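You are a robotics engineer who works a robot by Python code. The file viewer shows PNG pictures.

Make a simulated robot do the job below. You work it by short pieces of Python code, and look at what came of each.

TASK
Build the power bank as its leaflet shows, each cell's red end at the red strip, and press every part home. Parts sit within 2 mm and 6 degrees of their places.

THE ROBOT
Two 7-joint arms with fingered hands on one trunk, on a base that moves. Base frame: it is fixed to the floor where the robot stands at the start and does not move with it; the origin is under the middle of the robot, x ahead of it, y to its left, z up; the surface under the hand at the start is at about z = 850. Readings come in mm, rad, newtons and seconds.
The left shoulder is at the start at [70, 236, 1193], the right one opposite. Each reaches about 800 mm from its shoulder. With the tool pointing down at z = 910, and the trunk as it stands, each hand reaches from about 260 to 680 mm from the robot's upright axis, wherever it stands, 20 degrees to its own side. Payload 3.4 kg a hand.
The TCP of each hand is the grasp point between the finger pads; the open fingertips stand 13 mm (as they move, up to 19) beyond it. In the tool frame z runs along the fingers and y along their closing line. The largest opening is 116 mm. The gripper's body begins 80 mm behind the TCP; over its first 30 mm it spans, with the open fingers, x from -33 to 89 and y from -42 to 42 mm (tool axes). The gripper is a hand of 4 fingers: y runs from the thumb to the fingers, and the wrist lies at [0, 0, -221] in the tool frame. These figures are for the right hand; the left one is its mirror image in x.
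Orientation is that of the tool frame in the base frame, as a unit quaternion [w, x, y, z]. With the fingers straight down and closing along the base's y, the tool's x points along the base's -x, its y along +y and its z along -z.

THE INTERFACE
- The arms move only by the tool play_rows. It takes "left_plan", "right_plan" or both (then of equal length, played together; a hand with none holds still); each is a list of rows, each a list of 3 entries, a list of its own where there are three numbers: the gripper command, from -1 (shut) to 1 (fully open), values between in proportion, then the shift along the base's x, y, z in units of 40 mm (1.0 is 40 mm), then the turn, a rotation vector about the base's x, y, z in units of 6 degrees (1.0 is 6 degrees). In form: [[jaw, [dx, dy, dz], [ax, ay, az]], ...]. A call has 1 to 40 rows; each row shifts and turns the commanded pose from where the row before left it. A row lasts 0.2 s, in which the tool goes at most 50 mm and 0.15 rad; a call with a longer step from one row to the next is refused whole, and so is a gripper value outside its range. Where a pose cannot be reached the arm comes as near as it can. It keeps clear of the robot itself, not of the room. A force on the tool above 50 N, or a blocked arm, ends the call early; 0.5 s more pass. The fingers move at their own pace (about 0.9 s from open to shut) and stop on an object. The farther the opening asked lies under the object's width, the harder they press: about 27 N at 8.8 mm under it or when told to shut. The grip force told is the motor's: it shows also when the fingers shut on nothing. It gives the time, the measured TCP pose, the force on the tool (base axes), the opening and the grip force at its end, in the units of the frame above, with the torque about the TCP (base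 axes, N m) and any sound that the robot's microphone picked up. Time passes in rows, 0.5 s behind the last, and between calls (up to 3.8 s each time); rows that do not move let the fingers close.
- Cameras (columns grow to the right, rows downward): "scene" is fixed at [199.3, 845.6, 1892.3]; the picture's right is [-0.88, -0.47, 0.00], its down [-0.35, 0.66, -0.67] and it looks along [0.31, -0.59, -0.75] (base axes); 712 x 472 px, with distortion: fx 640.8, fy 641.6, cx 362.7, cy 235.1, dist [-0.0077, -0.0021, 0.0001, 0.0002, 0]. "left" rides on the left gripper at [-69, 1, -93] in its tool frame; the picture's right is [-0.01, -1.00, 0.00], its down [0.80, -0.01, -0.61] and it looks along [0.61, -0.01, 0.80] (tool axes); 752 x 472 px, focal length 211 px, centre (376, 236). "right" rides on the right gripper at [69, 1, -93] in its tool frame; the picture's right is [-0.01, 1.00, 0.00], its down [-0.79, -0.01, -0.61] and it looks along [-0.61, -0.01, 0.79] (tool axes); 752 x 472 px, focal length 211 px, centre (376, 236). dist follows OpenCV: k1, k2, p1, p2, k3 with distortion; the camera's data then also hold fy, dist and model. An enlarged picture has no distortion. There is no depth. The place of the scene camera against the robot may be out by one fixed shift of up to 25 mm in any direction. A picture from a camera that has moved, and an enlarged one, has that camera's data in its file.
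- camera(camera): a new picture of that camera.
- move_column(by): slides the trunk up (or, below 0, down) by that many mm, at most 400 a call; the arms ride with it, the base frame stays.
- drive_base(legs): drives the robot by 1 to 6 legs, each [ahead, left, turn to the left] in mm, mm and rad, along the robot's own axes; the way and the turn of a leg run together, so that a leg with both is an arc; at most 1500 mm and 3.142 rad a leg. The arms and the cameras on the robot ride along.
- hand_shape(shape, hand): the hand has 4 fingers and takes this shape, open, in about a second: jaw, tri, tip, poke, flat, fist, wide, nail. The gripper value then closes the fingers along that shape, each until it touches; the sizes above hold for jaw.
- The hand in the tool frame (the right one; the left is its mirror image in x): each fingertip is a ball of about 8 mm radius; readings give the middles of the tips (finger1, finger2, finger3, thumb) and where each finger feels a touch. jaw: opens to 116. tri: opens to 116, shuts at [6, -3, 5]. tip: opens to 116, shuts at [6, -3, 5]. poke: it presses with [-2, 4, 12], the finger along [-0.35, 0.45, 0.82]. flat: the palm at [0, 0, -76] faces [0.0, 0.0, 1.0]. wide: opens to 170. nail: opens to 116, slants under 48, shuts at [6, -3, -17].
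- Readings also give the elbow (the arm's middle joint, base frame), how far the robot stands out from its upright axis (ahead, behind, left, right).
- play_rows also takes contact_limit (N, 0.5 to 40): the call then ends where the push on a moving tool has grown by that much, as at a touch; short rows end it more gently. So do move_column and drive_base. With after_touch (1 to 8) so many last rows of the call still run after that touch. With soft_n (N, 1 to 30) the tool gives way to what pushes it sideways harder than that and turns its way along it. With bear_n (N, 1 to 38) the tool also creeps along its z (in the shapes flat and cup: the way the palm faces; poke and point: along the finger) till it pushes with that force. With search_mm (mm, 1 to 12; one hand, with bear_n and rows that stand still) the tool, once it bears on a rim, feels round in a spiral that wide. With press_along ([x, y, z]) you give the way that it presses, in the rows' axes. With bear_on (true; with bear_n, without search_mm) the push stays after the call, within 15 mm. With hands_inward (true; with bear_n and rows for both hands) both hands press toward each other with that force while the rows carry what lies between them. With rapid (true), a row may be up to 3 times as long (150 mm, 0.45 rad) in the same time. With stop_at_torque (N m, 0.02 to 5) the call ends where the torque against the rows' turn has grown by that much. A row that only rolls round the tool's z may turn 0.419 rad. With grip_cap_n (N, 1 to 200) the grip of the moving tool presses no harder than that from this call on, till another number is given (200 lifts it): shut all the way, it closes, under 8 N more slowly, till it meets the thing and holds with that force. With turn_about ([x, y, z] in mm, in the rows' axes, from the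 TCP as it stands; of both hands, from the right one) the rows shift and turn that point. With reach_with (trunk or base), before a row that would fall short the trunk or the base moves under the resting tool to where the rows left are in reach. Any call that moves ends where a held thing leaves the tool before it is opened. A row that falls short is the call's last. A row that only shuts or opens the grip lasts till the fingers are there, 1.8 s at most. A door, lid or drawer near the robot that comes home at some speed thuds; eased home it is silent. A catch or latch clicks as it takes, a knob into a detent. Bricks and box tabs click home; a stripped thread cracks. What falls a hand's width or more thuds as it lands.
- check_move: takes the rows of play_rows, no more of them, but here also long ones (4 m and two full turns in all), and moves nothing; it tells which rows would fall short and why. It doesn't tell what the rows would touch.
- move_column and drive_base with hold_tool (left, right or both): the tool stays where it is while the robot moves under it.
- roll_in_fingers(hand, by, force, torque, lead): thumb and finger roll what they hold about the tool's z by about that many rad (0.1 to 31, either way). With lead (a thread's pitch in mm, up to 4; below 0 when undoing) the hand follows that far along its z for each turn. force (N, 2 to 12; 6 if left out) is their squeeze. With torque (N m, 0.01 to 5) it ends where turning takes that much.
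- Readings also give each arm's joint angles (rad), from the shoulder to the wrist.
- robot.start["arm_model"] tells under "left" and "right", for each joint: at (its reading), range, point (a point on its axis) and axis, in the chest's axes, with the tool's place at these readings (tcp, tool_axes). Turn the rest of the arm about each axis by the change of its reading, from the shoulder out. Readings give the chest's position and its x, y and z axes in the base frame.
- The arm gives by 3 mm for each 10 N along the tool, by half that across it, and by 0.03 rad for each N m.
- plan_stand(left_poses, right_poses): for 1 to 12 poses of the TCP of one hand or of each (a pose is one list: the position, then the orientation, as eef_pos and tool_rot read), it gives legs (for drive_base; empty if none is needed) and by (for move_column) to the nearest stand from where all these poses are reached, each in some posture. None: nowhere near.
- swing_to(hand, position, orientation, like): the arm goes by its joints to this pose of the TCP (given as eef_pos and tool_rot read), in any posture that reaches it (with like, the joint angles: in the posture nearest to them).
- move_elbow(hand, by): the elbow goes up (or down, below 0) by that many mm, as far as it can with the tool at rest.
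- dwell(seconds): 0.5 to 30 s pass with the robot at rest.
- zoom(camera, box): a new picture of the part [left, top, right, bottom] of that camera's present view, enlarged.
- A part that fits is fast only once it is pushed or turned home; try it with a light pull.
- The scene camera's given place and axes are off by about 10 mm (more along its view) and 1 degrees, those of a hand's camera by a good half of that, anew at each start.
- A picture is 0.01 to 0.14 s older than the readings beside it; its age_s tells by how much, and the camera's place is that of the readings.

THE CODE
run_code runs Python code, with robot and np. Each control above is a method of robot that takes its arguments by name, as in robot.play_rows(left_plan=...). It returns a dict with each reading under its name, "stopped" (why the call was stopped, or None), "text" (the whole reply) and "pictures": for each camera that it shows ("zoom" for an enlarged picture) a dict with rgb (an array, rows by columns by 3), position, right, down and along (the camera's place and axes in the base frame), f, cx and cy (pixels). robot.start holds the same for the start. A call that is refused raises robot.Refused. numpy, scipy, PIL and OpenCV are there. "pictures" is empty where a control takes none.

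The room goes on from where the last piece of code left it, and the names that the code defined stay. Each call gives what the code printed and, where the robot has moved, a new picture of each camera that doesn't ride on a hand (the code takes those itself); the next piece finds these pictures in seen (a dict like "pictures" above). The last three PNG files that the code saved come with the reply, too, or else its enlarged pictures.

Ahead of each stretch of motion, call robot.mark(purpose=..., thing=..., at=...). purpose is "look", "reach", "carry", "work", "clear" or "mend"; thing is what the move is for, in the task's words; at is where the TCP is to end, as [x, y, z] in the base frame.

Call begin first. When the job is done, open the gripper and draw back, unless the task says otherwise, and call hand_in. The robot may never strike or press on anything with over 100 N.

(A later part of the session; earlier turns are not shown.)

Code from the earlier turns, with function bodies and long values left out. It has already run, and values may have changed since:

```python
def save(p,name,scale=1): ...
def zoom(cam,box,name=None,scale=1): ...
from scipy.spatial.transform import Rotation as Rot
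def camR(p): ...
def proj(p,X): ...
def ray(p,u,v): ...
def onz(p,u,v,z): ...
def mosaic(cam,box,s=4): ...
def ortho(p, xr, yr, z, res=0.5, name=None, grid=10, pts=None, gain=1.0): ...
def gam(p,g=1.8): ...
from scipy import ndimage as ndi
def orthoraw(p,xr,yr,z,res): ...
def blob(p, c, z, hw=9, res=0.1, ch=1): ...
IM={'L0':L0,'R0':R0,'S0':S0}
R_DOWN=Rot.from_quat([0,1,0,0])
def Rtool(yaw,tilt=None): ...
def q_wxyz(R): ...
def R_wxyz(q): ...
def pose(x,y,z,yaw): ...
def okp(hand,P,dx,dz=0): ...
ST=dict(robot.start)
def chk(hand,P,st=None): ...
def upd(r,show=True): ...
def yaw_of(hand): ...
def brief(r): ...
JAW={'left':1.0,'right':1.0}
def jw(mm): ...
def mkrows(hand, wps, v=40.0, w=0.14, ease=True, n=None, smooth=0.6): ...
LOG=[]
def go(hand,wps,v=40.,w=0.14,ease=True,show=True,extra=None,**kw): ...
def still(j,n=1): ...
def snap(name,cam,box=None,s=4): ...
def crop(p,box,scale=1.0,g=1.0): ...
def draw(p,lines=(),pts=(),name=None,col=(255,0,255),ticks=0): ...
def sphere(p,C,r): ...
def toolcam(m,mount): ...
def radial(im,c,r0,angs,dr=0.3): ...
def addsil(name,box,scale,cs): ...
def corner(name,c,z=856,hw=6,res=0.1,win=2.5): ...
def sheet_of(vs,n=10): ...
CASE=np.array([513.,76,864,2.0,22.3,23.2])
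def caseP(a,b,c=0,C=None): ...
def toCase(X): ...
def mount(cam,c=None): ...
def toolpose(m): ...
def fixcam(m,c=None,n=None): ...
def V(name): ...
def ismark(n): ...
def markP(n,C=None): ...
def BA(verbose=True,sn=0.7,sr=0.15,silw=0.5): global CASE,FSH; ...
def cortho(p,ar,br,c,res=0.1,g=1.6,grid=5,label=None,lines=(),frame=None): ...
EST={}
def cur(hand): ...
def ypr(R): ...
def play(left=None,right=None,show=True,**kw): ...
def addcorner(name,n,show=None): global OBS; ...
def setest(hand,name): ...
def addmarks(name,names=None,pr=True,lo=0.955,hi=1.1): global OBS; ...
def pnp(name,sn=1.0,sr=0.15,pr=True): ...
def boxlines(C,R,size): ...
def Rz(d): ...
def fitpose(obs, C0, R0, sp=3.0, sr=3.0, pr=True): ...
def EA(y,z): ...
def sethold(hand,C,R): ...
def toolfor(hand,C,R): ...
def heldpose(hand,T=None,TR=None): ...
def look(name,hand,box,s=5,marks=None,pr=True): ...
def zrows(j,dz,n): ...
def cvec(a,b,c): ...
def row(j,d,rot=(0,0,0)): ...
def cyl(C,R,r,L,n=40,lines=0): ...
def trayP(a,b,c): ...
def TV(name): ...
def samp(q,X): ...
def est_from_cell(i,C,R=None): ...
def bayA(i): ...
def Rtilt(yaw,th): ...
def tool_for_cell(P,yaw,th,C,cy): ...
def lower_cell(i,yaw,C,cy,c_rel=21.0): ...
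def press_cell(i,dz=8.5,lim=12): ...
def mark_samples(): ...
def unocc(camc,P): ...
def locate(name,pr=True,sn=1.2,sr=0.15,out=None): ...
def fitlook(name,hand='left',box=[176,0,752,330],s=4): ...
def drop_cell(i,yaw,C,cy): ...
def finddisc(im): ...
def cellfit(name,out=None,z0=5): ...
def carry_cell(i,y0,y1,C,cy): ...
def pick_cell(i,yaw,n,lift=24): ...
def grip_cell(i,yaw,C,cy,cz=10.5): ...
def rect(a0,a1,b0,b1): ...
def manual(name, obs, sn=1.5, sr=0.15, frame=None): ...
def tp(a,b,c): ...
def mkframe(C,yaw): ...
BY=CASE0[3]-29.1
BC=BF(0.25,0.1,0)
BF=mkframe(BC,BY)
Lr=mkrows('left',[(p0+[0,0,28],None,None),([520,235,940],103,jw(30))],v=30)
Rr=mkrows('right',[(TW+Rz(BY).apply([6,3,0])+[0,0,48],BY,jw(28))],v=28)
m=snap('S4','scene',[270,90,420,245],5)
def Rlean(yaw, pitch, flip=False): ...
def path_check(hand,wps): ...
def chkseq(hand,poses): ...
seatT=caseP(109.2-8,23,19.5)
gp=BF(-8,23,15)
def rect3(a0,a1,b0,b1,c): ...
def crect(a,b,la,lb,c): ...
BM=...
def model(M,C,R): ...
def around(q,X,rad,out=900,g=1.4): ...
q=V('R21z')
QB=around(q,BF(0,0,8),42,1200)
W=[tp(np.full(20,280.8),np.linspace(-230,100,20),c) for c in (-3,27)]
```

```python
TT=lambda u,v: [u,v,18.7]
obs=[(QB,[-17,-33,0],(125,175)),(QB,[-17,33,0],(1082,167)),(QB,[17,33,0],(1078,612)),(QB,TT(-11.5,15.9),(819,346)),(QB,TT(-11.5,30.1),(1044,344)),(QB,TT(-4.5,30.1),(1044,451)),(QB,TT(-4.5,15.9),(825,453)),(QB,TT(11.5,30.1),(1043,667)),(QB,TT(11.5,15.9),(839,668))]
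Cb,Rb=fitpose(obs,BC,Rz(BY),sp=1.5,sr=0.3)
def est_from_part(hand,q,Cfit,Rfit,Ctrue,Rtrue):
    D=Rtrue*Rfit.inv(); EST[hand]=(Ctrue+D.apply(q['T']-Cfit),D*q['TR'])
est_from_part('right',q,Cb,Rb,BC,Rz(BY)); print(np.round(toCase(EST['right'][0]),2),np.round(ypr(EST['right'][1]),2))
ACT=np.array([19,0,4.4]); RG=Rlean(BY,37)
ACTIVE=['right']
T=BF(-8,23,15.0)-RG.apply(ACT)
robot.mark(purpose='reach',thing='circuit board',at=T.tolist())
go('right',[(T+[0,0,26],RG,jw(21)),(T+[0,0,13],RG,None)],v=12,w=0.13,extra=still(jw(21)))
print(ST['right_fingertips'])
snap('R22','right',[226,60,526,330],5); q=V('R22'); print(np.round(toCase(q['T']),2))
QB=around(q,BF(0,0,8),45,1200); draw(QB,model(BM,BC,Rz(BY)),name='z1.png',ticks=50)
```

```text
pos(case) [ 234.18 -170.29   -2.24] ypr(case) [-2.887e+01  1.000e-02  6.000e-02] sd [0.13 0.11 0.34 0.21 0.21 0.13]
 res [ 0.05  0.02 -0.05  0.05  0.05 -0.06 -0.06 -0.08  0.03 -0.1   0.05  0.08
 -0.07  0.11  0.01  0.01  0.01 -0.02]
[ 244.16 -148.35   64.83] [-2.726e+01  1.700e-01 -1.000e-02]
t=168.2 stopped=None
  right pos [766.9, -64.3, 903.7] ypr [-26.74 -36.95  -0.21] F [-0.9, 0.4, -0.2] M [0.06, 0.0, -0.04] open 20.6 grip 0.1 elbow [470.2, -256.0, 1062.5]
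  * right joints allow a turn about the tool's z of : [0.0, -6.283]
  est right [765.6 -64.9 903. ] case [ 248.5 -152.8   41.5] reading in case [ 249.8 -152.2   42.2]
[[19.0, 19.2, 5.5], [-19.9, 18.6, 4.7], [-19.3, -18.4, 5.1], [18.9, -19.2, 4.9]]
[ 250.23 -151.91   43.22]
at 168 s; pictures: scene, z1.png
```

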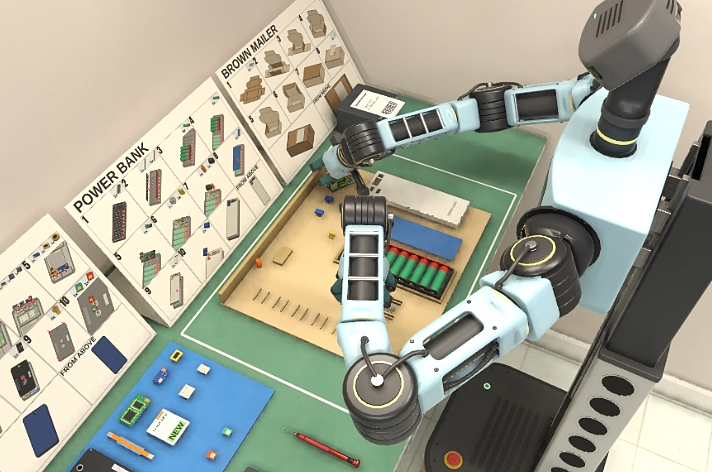

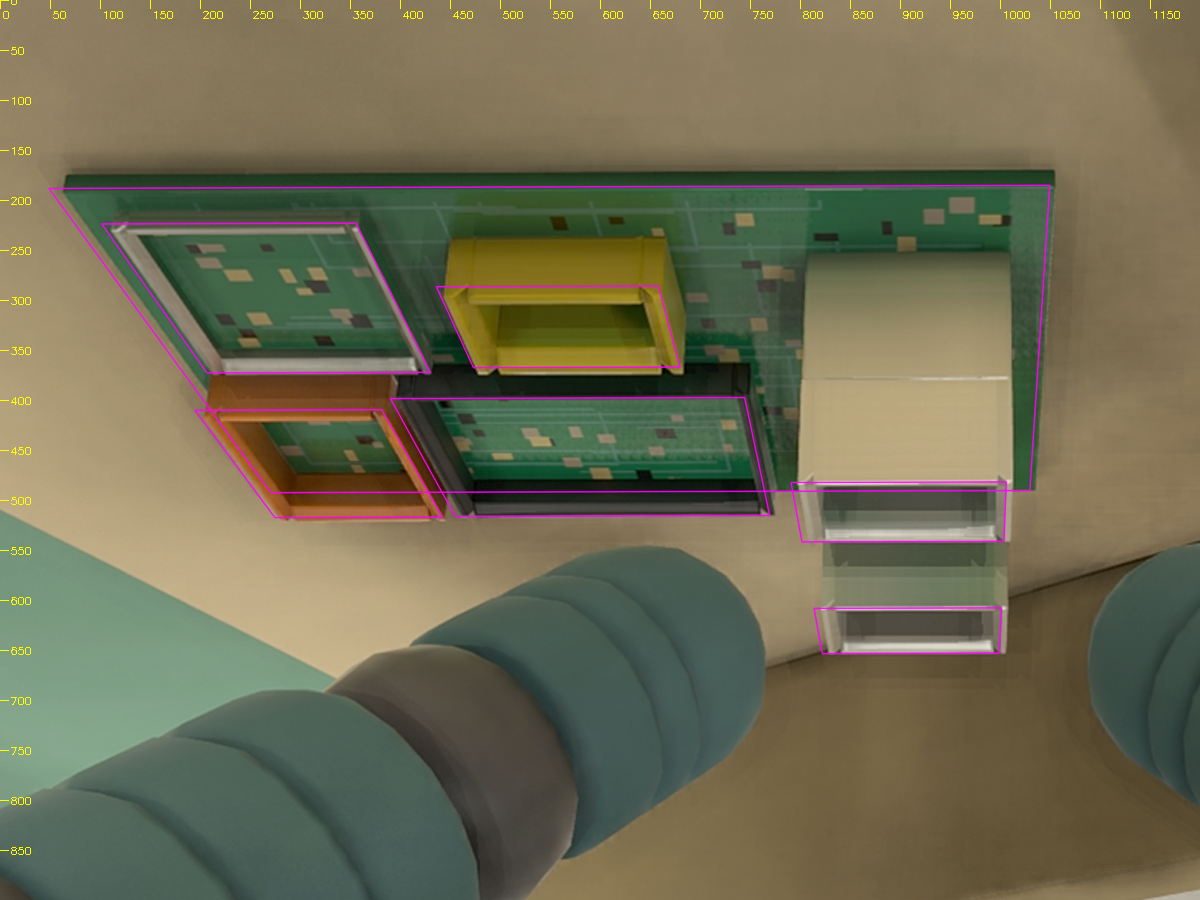

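```python
obs=[(QB,[-17,-33,0],(63,189)),(QB,[-17,33,0],(1055,186)),(QB,[17,33,0],(1036,490)),(QB,TT(-11.5,15.9),(799,483)),(QB,TT(-11.5,30.1),(1012,481)),(QB,TT(11.5,30.1),(1006,653)),(QB,TT(11.5,15.9),(828,653)),(QB,[-11.5,15.9,0],(806,254)),(QB,[-11.5,30.1,0],(1009,253))]
Cb,Rb=fitpose(obs,BC,Rz(BY),sp=1.5,sr=0.3)
est_from_part('right',q,Cb,Rb,BC,Rz(BY)); print(np.round(toCase(EST['right'][0]),2),np.round(ypr(EST['right'][1]),2))
T=BF(-8,23,14.7)-RG.apply(ACT)
r=go('right',[(T+[0,0,8],RG,jw(19.5)),(T,RG,None)],v=4.5,contact_limit=4)
snap('R23','right',[226,100,526,360],5); q=V('R23'); print(np.round(toCase(q['T']),2))
QB=around(q,BF(0,0,8),48,1200); draw(QB,model(BM,BC,Rz(BY)),name='z1.png',ticks=50)
snap('S5','scene',[295,150,385,215],6); draw(crop(V('S5'),[0,0,540,390],2,1.3),[],name='z2.png')
```

```text
pos(case) [ 234.21 -170.68   -1.86] ypr(case) [-2.902e+01 -2.000e-02  9.000e-02] sd [0.2  0.13 0.17 0.19 0.19 0.17]
 res [-0.01 -0.11 -0.04 -0.12  0.09 -0.09  0.03  0.   -0.01 -0.09  0.1   0.03
 -0.06  0.   -0.03  0.25 -0.06  0.22]
[ 249.46 -151.93   43.64] [-26.79 -36.93  -0.14]
t=170.1 stopped=stopped in row 5 (right hand): the force on the tool changed by as much as was asked; the commanded pose now lies on the row's line, as far along as the tool got
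  right pos [765.9, -64.3, 888.9] ypr [-27.46 -36.87   0.  ] F [0.3, 0.6, 0.8] M [-0.01, -0.01, -0.01] open 19.6 grip 0.0 elbow [469.0, -252.4, 1050.6]
  * right joints allow a turn about the tool's z of : [0.0, -6.283]
  * stopped in row 5 (right hand) : the force on the tool changed by as much as was asked; the commanded pose now lies on the row's line, as far along as the tool got
  est right [765.9 -64.3 888.9] case [ 248.8 -152.2   27.4] reading in case [ 248.8 -152.2   27.4]
[ 249.08 -152.12   27.23]
at 170 s; pictures: scene, z1.png, z2.png
```

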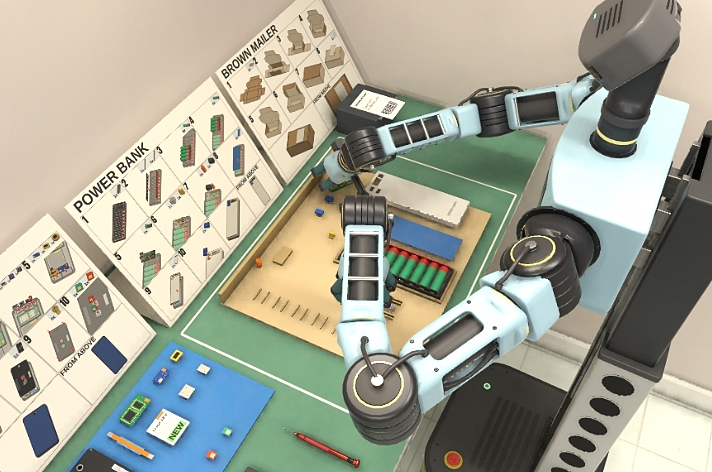

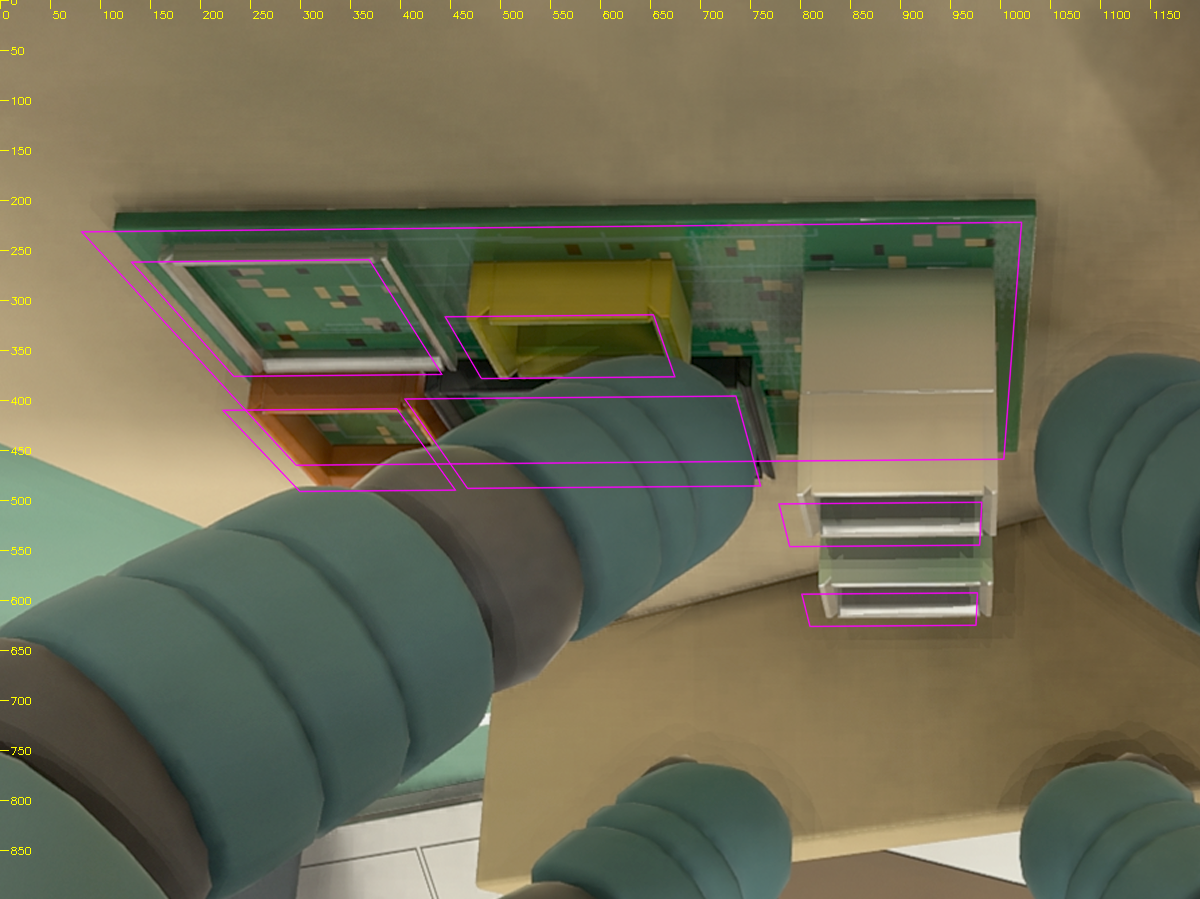

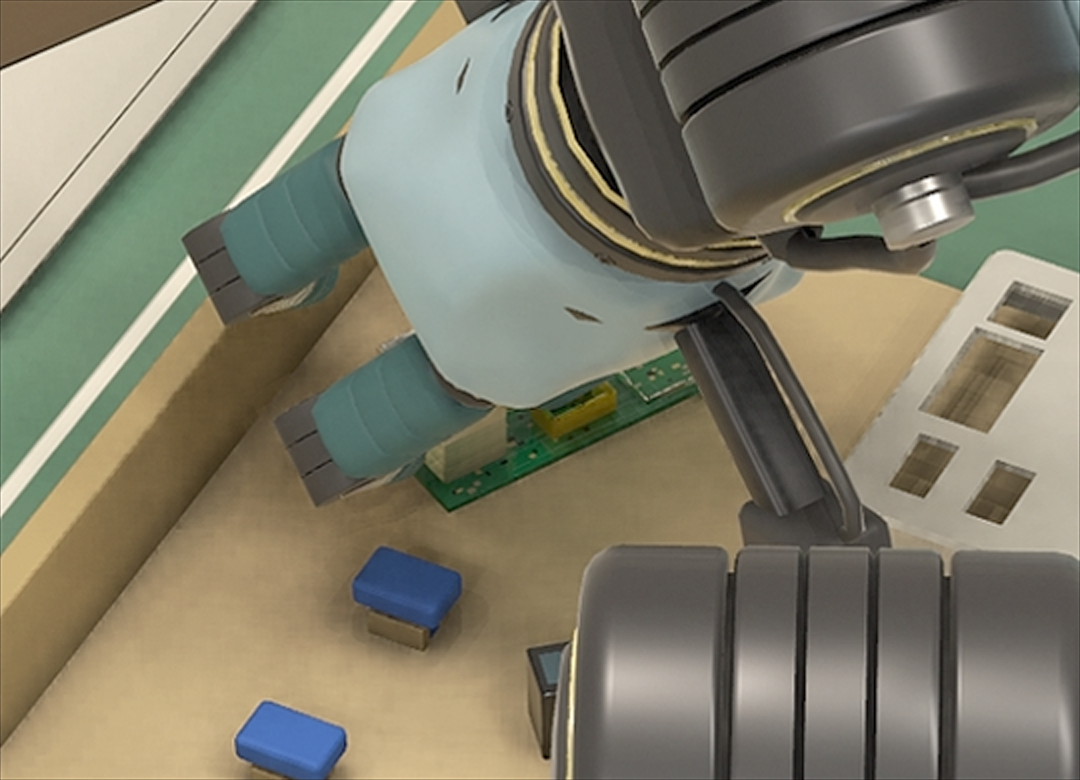

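```python
obs=[(QB,[-17,-33,0],(113,230)),(QB,[-17,33,0],(1037,216)),(QB,[17,33,0],(1017,452)),(QB,TT(-11.5,15.9),(797,494)),(QB,TT(-11.5,30.1),(997,492)),(QB,TT(11.5,30.1),(992,615)),(QB,TT(11.5,15.9),(824,617)),(QB,[-11.5,15.9,0],(803,271)),(QB,[-11.5,30.1,0],(993,268))]
Cb,Rb=fitpose(obs,BC,Rz(BY),sp=1.5,sr=0.3)
est_from_part('right',q,Cb,Rb,BC,Rz(BY)); p,R=cur('right')
print('active tips mid in board',np.round(Rz(-BY).apply(p+R.apply(ACT)-BC),2),'idle',np.round(toCase(p+R.apply([-19,17.8,4.4])),1))
print(len(LOG[-1][0]['right_plan']))
```

```text
pos(case) [ 235.16 -170.38   -2.75] ypr(case) [-2.889e+01  2.000e-02 -6.000e-02] sd [0.2  0.14 0.14 0.18 0.18 0.18]
 res [ 0.01  0.02  0.06 -0.08  0.07 -0.03 -0.06 -0.07 -0.03 -0.06  0.19 -0.07
 -0.18 -0.03 -0.02  0.21 -0.01  0.17]
active tips mid in board [-9.18 22.79 15.06] idle [ 271.6 -145.8   36.6]
5
at 170 s; pictures: none, as the robot has not moved
```

```python
T=BF(-7.8,23,14.6)-RG.apply(ACT)
r=go('right',[(T,RG,jw(18.5))],v=3,ease=False,extra=still(jw(18.5),1)+still(-1,3),grip_cap_n=8)
print(ST['right_fingertips'])
snap('R24','right',[226,100,526,360],5); q=V('R24')
QB=around(q,BF(0,0,8),48,1200); draw(QB,[],name='z1.png',ticks=50)
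```

```text
t=171.7 stopped=None
  right pos [767.2, -64.8, 887.8] ypr [-26.87 -37.04   0.1 ] F [-0.6, 0.0, 0.6] M [-0.04, -0.01, 0.0] open 9.5 grip 3.9 elbow [465.3, -254.3, 1050.1]
  * left_mean force : [-0.13, 0.07, -0.03]
  * right_mean force : [-0.41, -0.06, 0.98]
  * right_touch : [[18.3, 8.8, 4.8], None, None, [23.1, -15.5, 13.0]]
  * right joints allow a turn about the tool's z of : [0.0, -6.283]
  est right [765.8 -65.  889.6] case [ 248.7 -152.9   28.1] reading in case [ 250.1 -152.8   26.3]
[[18.6, 15.2, 5.0], [-18.8, 7.4, 5.0], [-19.2, -6.9, 4.7], [17.7, -15.0, 4.7]]
at 172 s; pictures: scene, z1.png
```

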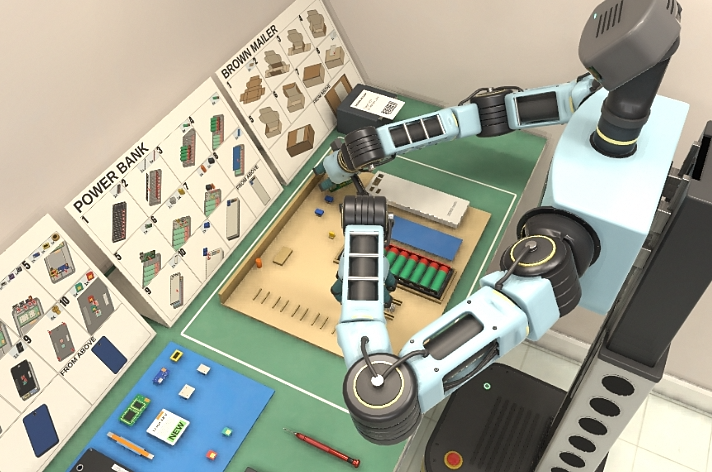

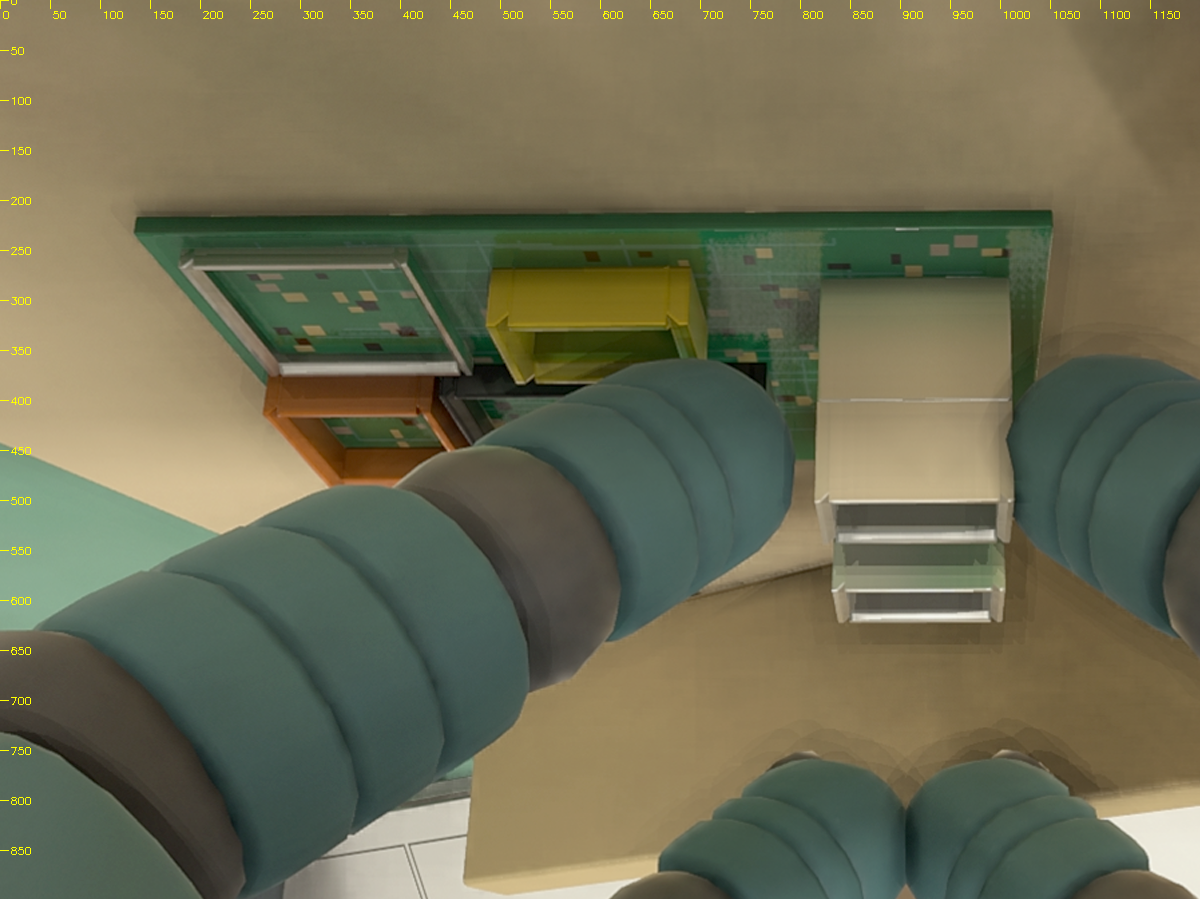

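```python
r=play(right=[row(-1,(0,0,1.1))]+still(-1,3),grip_cap_n=8)
print(ST['right_fingertips'])
snap('R24','right',[226,100,526,360],5); q=V('R24')
QB=around(q,BF(0,0,8),48,1200); draw(QB,[],name='z1.png',ticks=50)
```

```text
t=172.9 stopped=None
  right pos [766.9, -65.3, 889.3] ypr [-2.692e+01 -3.691e+01 -3.000e-02] F [0.9, 0.1, 0.0] M [0.02, -0.02, 0.02] open 7.0 grip 3.4 elbow [465.3, -254.3, 1050.1]
  * left_mean force : [0.17, -0.16, -0.32]
  * right_mean force : [0.13, 0.01, -0.12]
  * right_touch : [[19.4, 6.6, 5.1], None, None, [18.2, -7.4, 4.1]]
  * right joints allow a turn about the tool's z of : [0.0, -6.283]
  est right [765.8 -65.  890.7] case [ 248.7 -152.9   29.2] reading in case [ 249.8 -153.2   27.8]
[[19.5, 14.2, 5.0], [-18.8, 6.4, 3.7], [-19.1, -6.2, 3.9], [17.8, -12.9, 4.2]]
at 173 s; pictures: scene, z1.png
```

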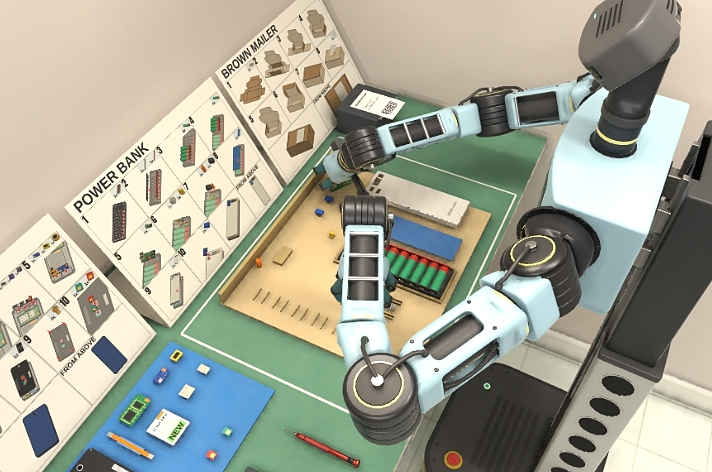

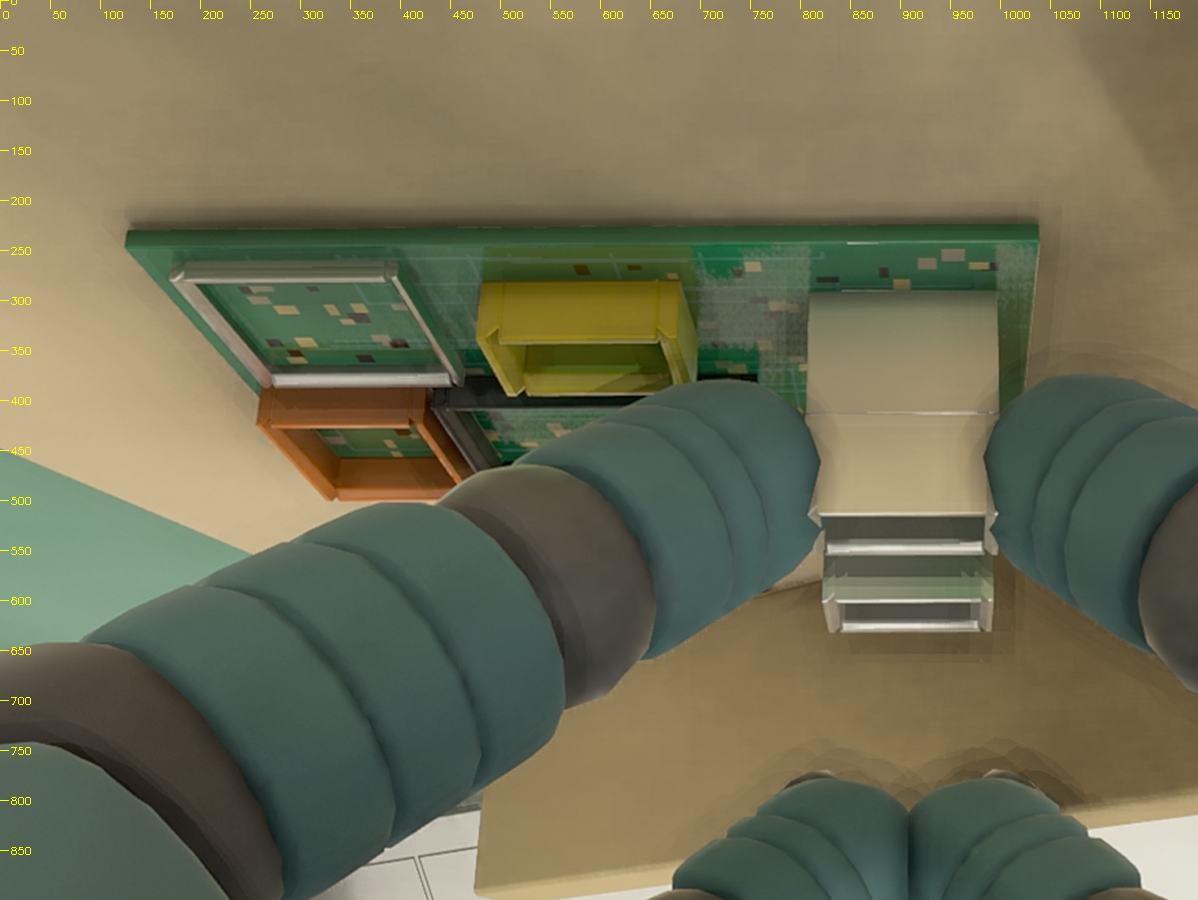

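```python
robot.mark(purpose='carry',thing='circuit board',at=(seatT-Rlean(CASE[3],37).apply(ACT)).tolist())
r=play(right=[row(-1,(0,0,2)),row(-1,(0,0,3.5)),row(-1,(0,0,4.5))])
def boardview(name,hand='right'):
    snap(name,hand,[226,100,526,360],5); qt=TV(name)
    return crop(qt,[220,140,1060,770],1200/840,1.4)
QT=boardview('R25'); draw(QT,[],name='z1.png',ticks=50)
QT0=crop(TV('R24'),[220,140,1060,770],1200/840,1.4); draw(QT0,[],name='z2.png',ticks=50)
```

```text
t=174.1 stopped=None
  right pos [768.7, -65.6, 899.7] ypr [-26.84 -37.     0.09] F [-0.1, -0.1, 0.0] M [0.01, 0.01, 0.01] open 7.0 grip 3.6 elbow [467.6, -252.8, 1054.6]
  * right_touch : [[19.2, 6.4, 5.6], None, None, [18.0, -6.4, 4.3]]
  * right joints allow a turn about the tool's z of : [0.0, -6.283]
  est right [765.8 -65.  900.7] case [ 248.7 -152.9   39.2] reading in case [ 251.6 -153.6   38.2]
at 174 s; pictures: scene, z1.png, z2.png
```

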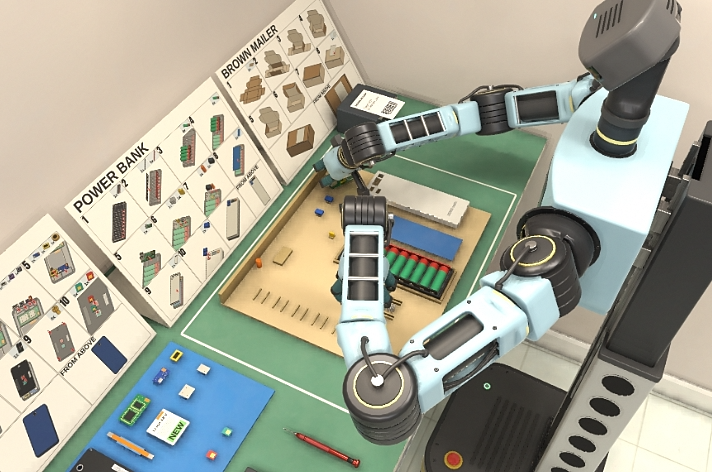

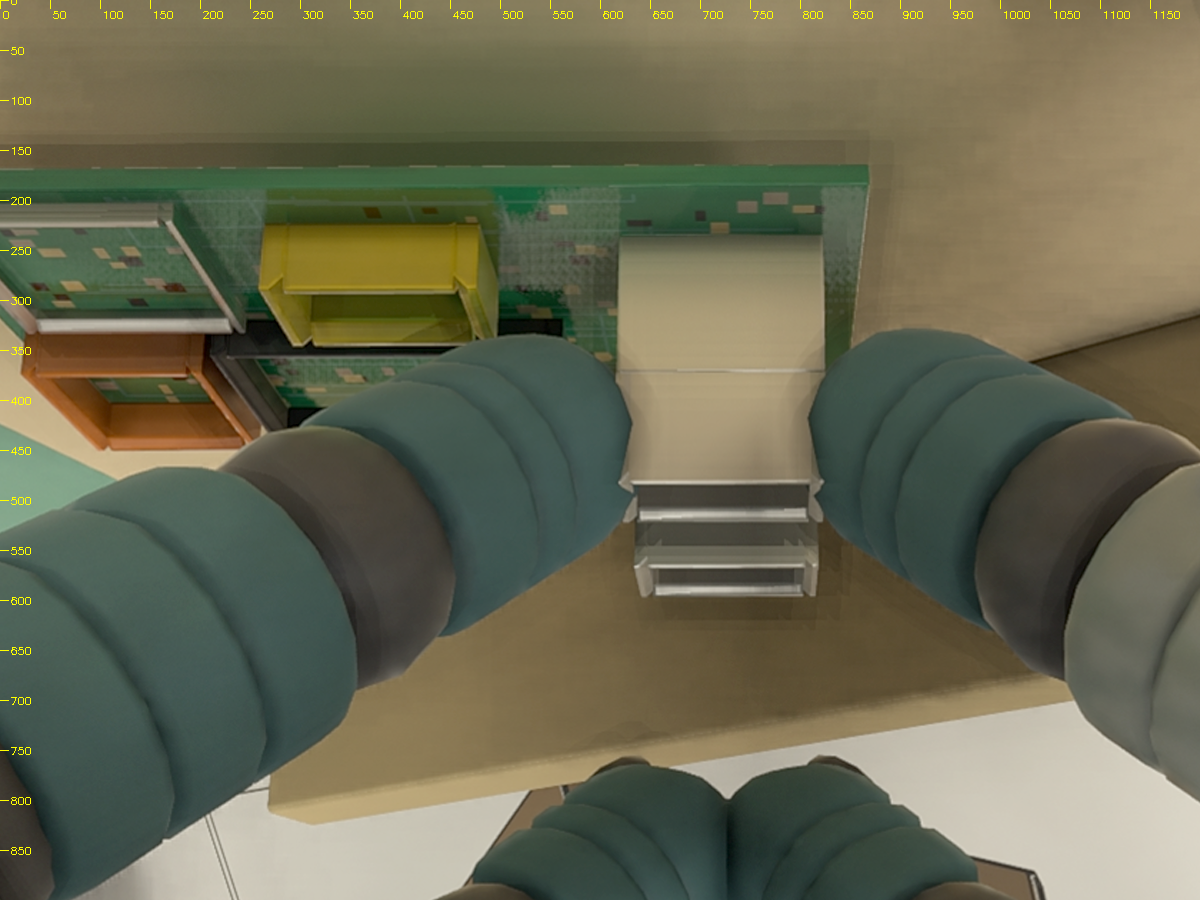

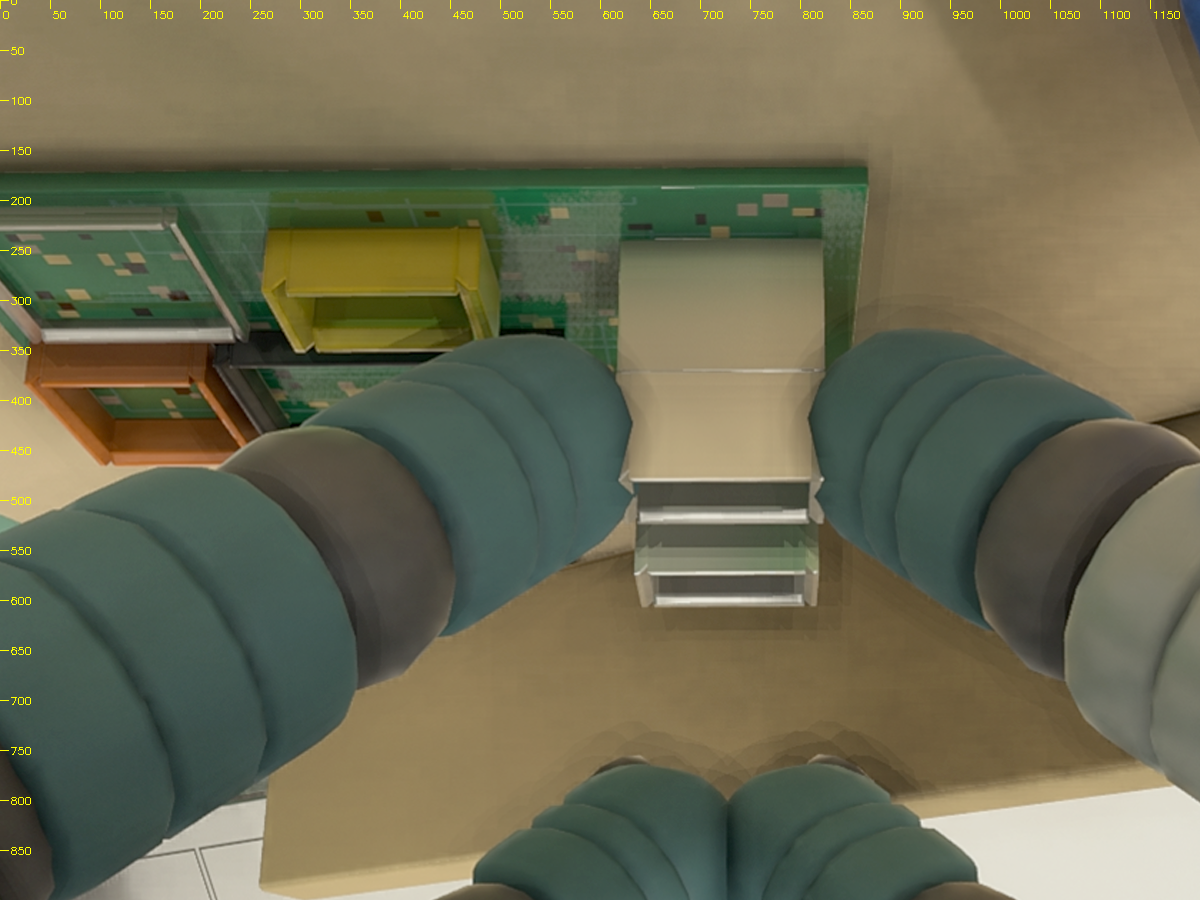

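```python
EST['right']=(0.5*EST['right'][0]+0.5*np.array(ST['right_eef_pos']),EST['right'][1])
RP=Rlean(CASE[3],39)
H=caseP(109.2-7.6,23,3+1.6+15.5+19)-RP.apply(ACT)
p0=cur('right')[0]
rows=mkrows('right',[(p0+[0,0,22],None,None),(H+[0,0,8],RP,None),(H,RP,None)],v=24,w=0.1)+still(-1)
print(robot.check_move(right_plan=rows)['text'].split('\n')[0])
r=play(right=rows,grip_cap_n=14); print(ST['right_fingertips'])
snap('R26','right',[150,0,560,380],5); q=V('R26'); save(gam(q,1.3),'r.png',0.6)
snap('L26','left',[300,200,520,380],6); save(gam(IM['L26'],1.3),'l.png',0.9)
```

```text
every row is in reach
t=177.7 stopped=None
  right pos [626.2, 106.5, 916.7] ypr [  2.02 -39.16   0.13] F [0.0, 0.6, -0.9] M [0.02, 0.01, -0.01] open 7.1 grip 5.9 elbow [460.2, -203.4, 1038.6]
  * right_touch : [[18.7, 6.9, 3.8], None, None, [18.1, -7.0, 3.9]]
  * right joints allow a turn about the tool's z of : [0.0, -6.283]
  est right [624.9 106.3 916. ] case [113.6  23.   54.5] reading in case [114.9  23.2  55.2]
[[19.6, 12.8, 3.3], [-18.8, 6.4, 3.7], [-19.1, -6.2, 3.9], [17.8, -12.9, 4.2]]
at 178 s; pictures: scene, r.png, l.png
```

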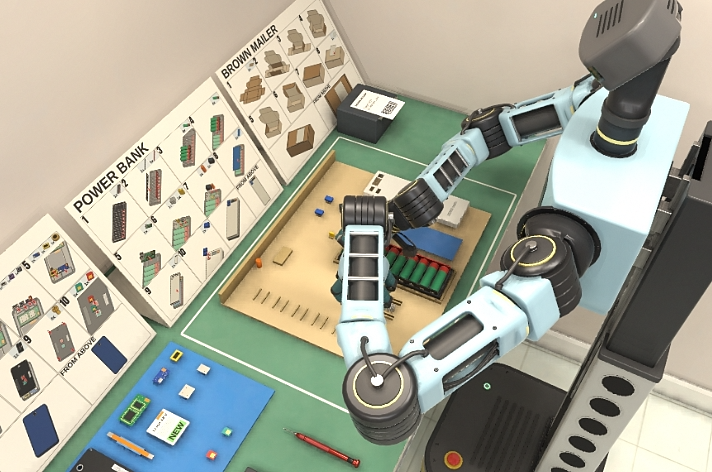

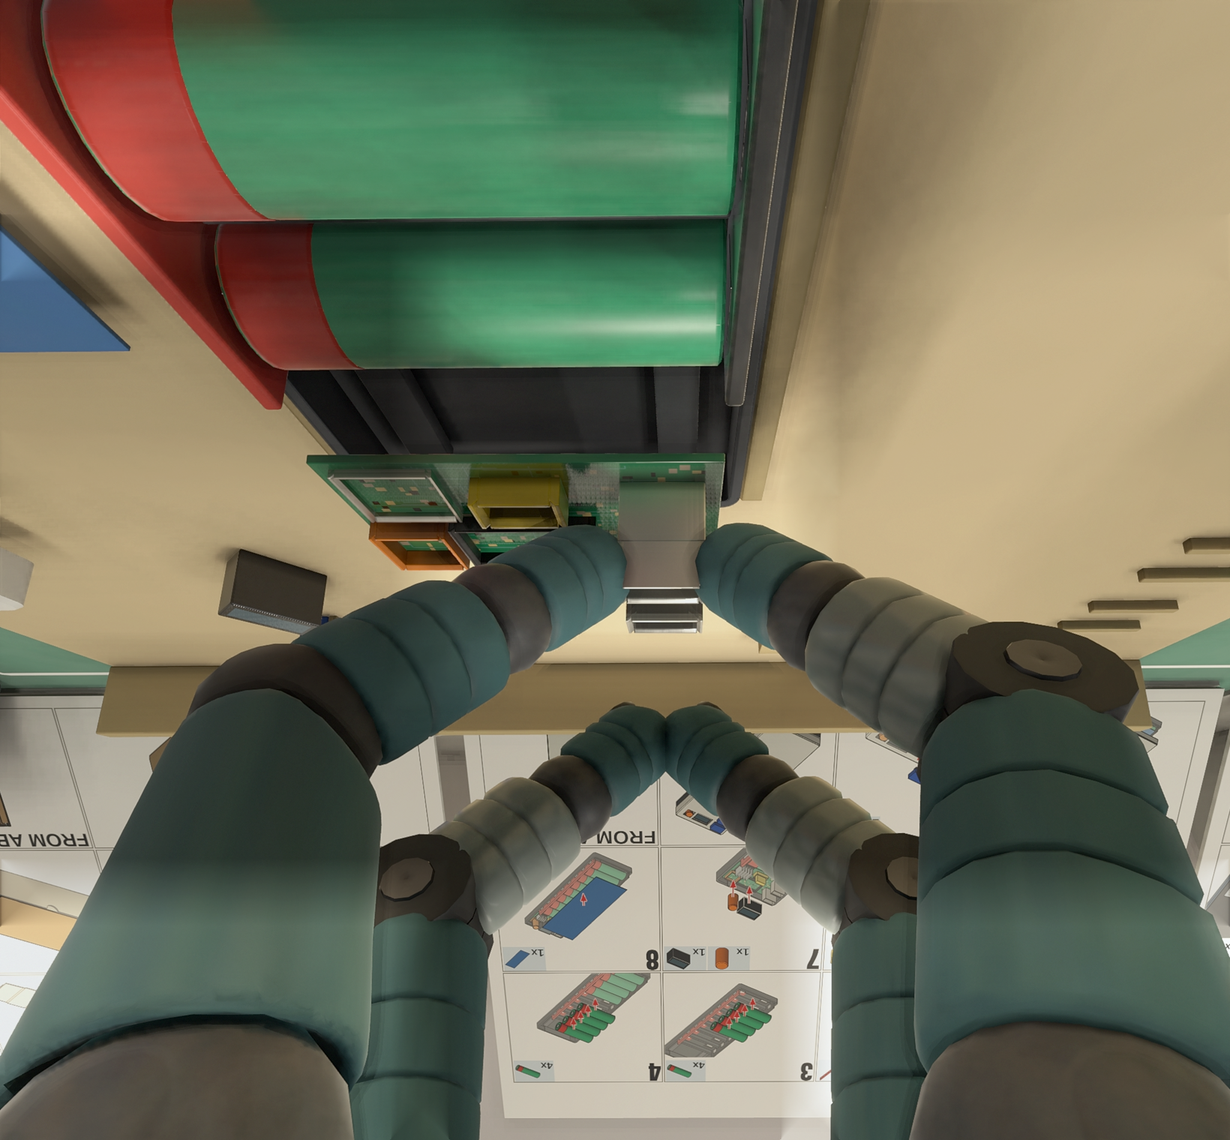

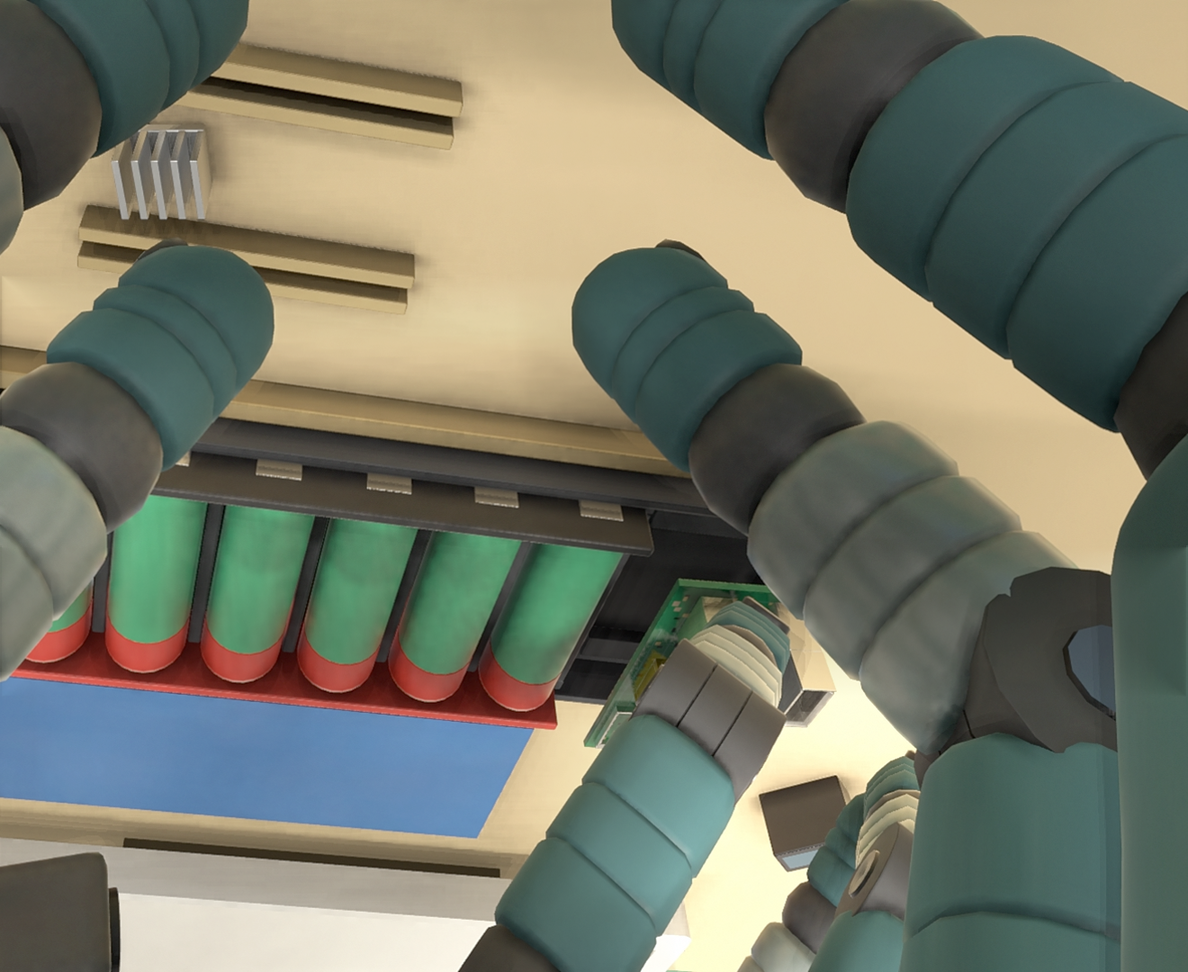

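```python
CM=[rect3(-87.65,87.65,33.5,36,20),rect3(-87.65,87.65,-36,-33.5,20),rect3(94.2,124.2,22.1,29.9,3),rect3(94.2,124.2,-29.9,-22.1,3),rect3(-94,128.7,-36.7,36.7,10.1),rect3(-96.5,131.2,-39.2,39.2,10.1)]
def dense(L,n=30): L=np.array(L); return np.vstack([np.linspace(L[i],L[i+1],n) for i in range(len(L)-1)])
def caselines(q,M=None):
    out=[]
    for L in M or CM:
        D=dense(L); P=caseP(D[:,0],D[:,1],D[:,2]); ok=(P-q['position'])@q['along']>15
        lab,n=ndi.label(ok)
        out+=[(P[lab==k],(0,255,255)) for k in range(1,n+1) if (lab==k).sum()>1]
    return out
q=V('R26'); QR=crop(q,[380,520,1330,1100],1.4,1.7)
Cb0=caseP(109.2,0,23.6); draw(QR,caselines(q),name='z1.png',ticks=50)
ql=V('L26'); QL=crop(ql,[520,500,1000,860],2.6,1.7); draw(QL,caselines(ql),name='z2.png',ticks=50)
```

```text
at 178 s; pictures: z1.png, z2.png
```

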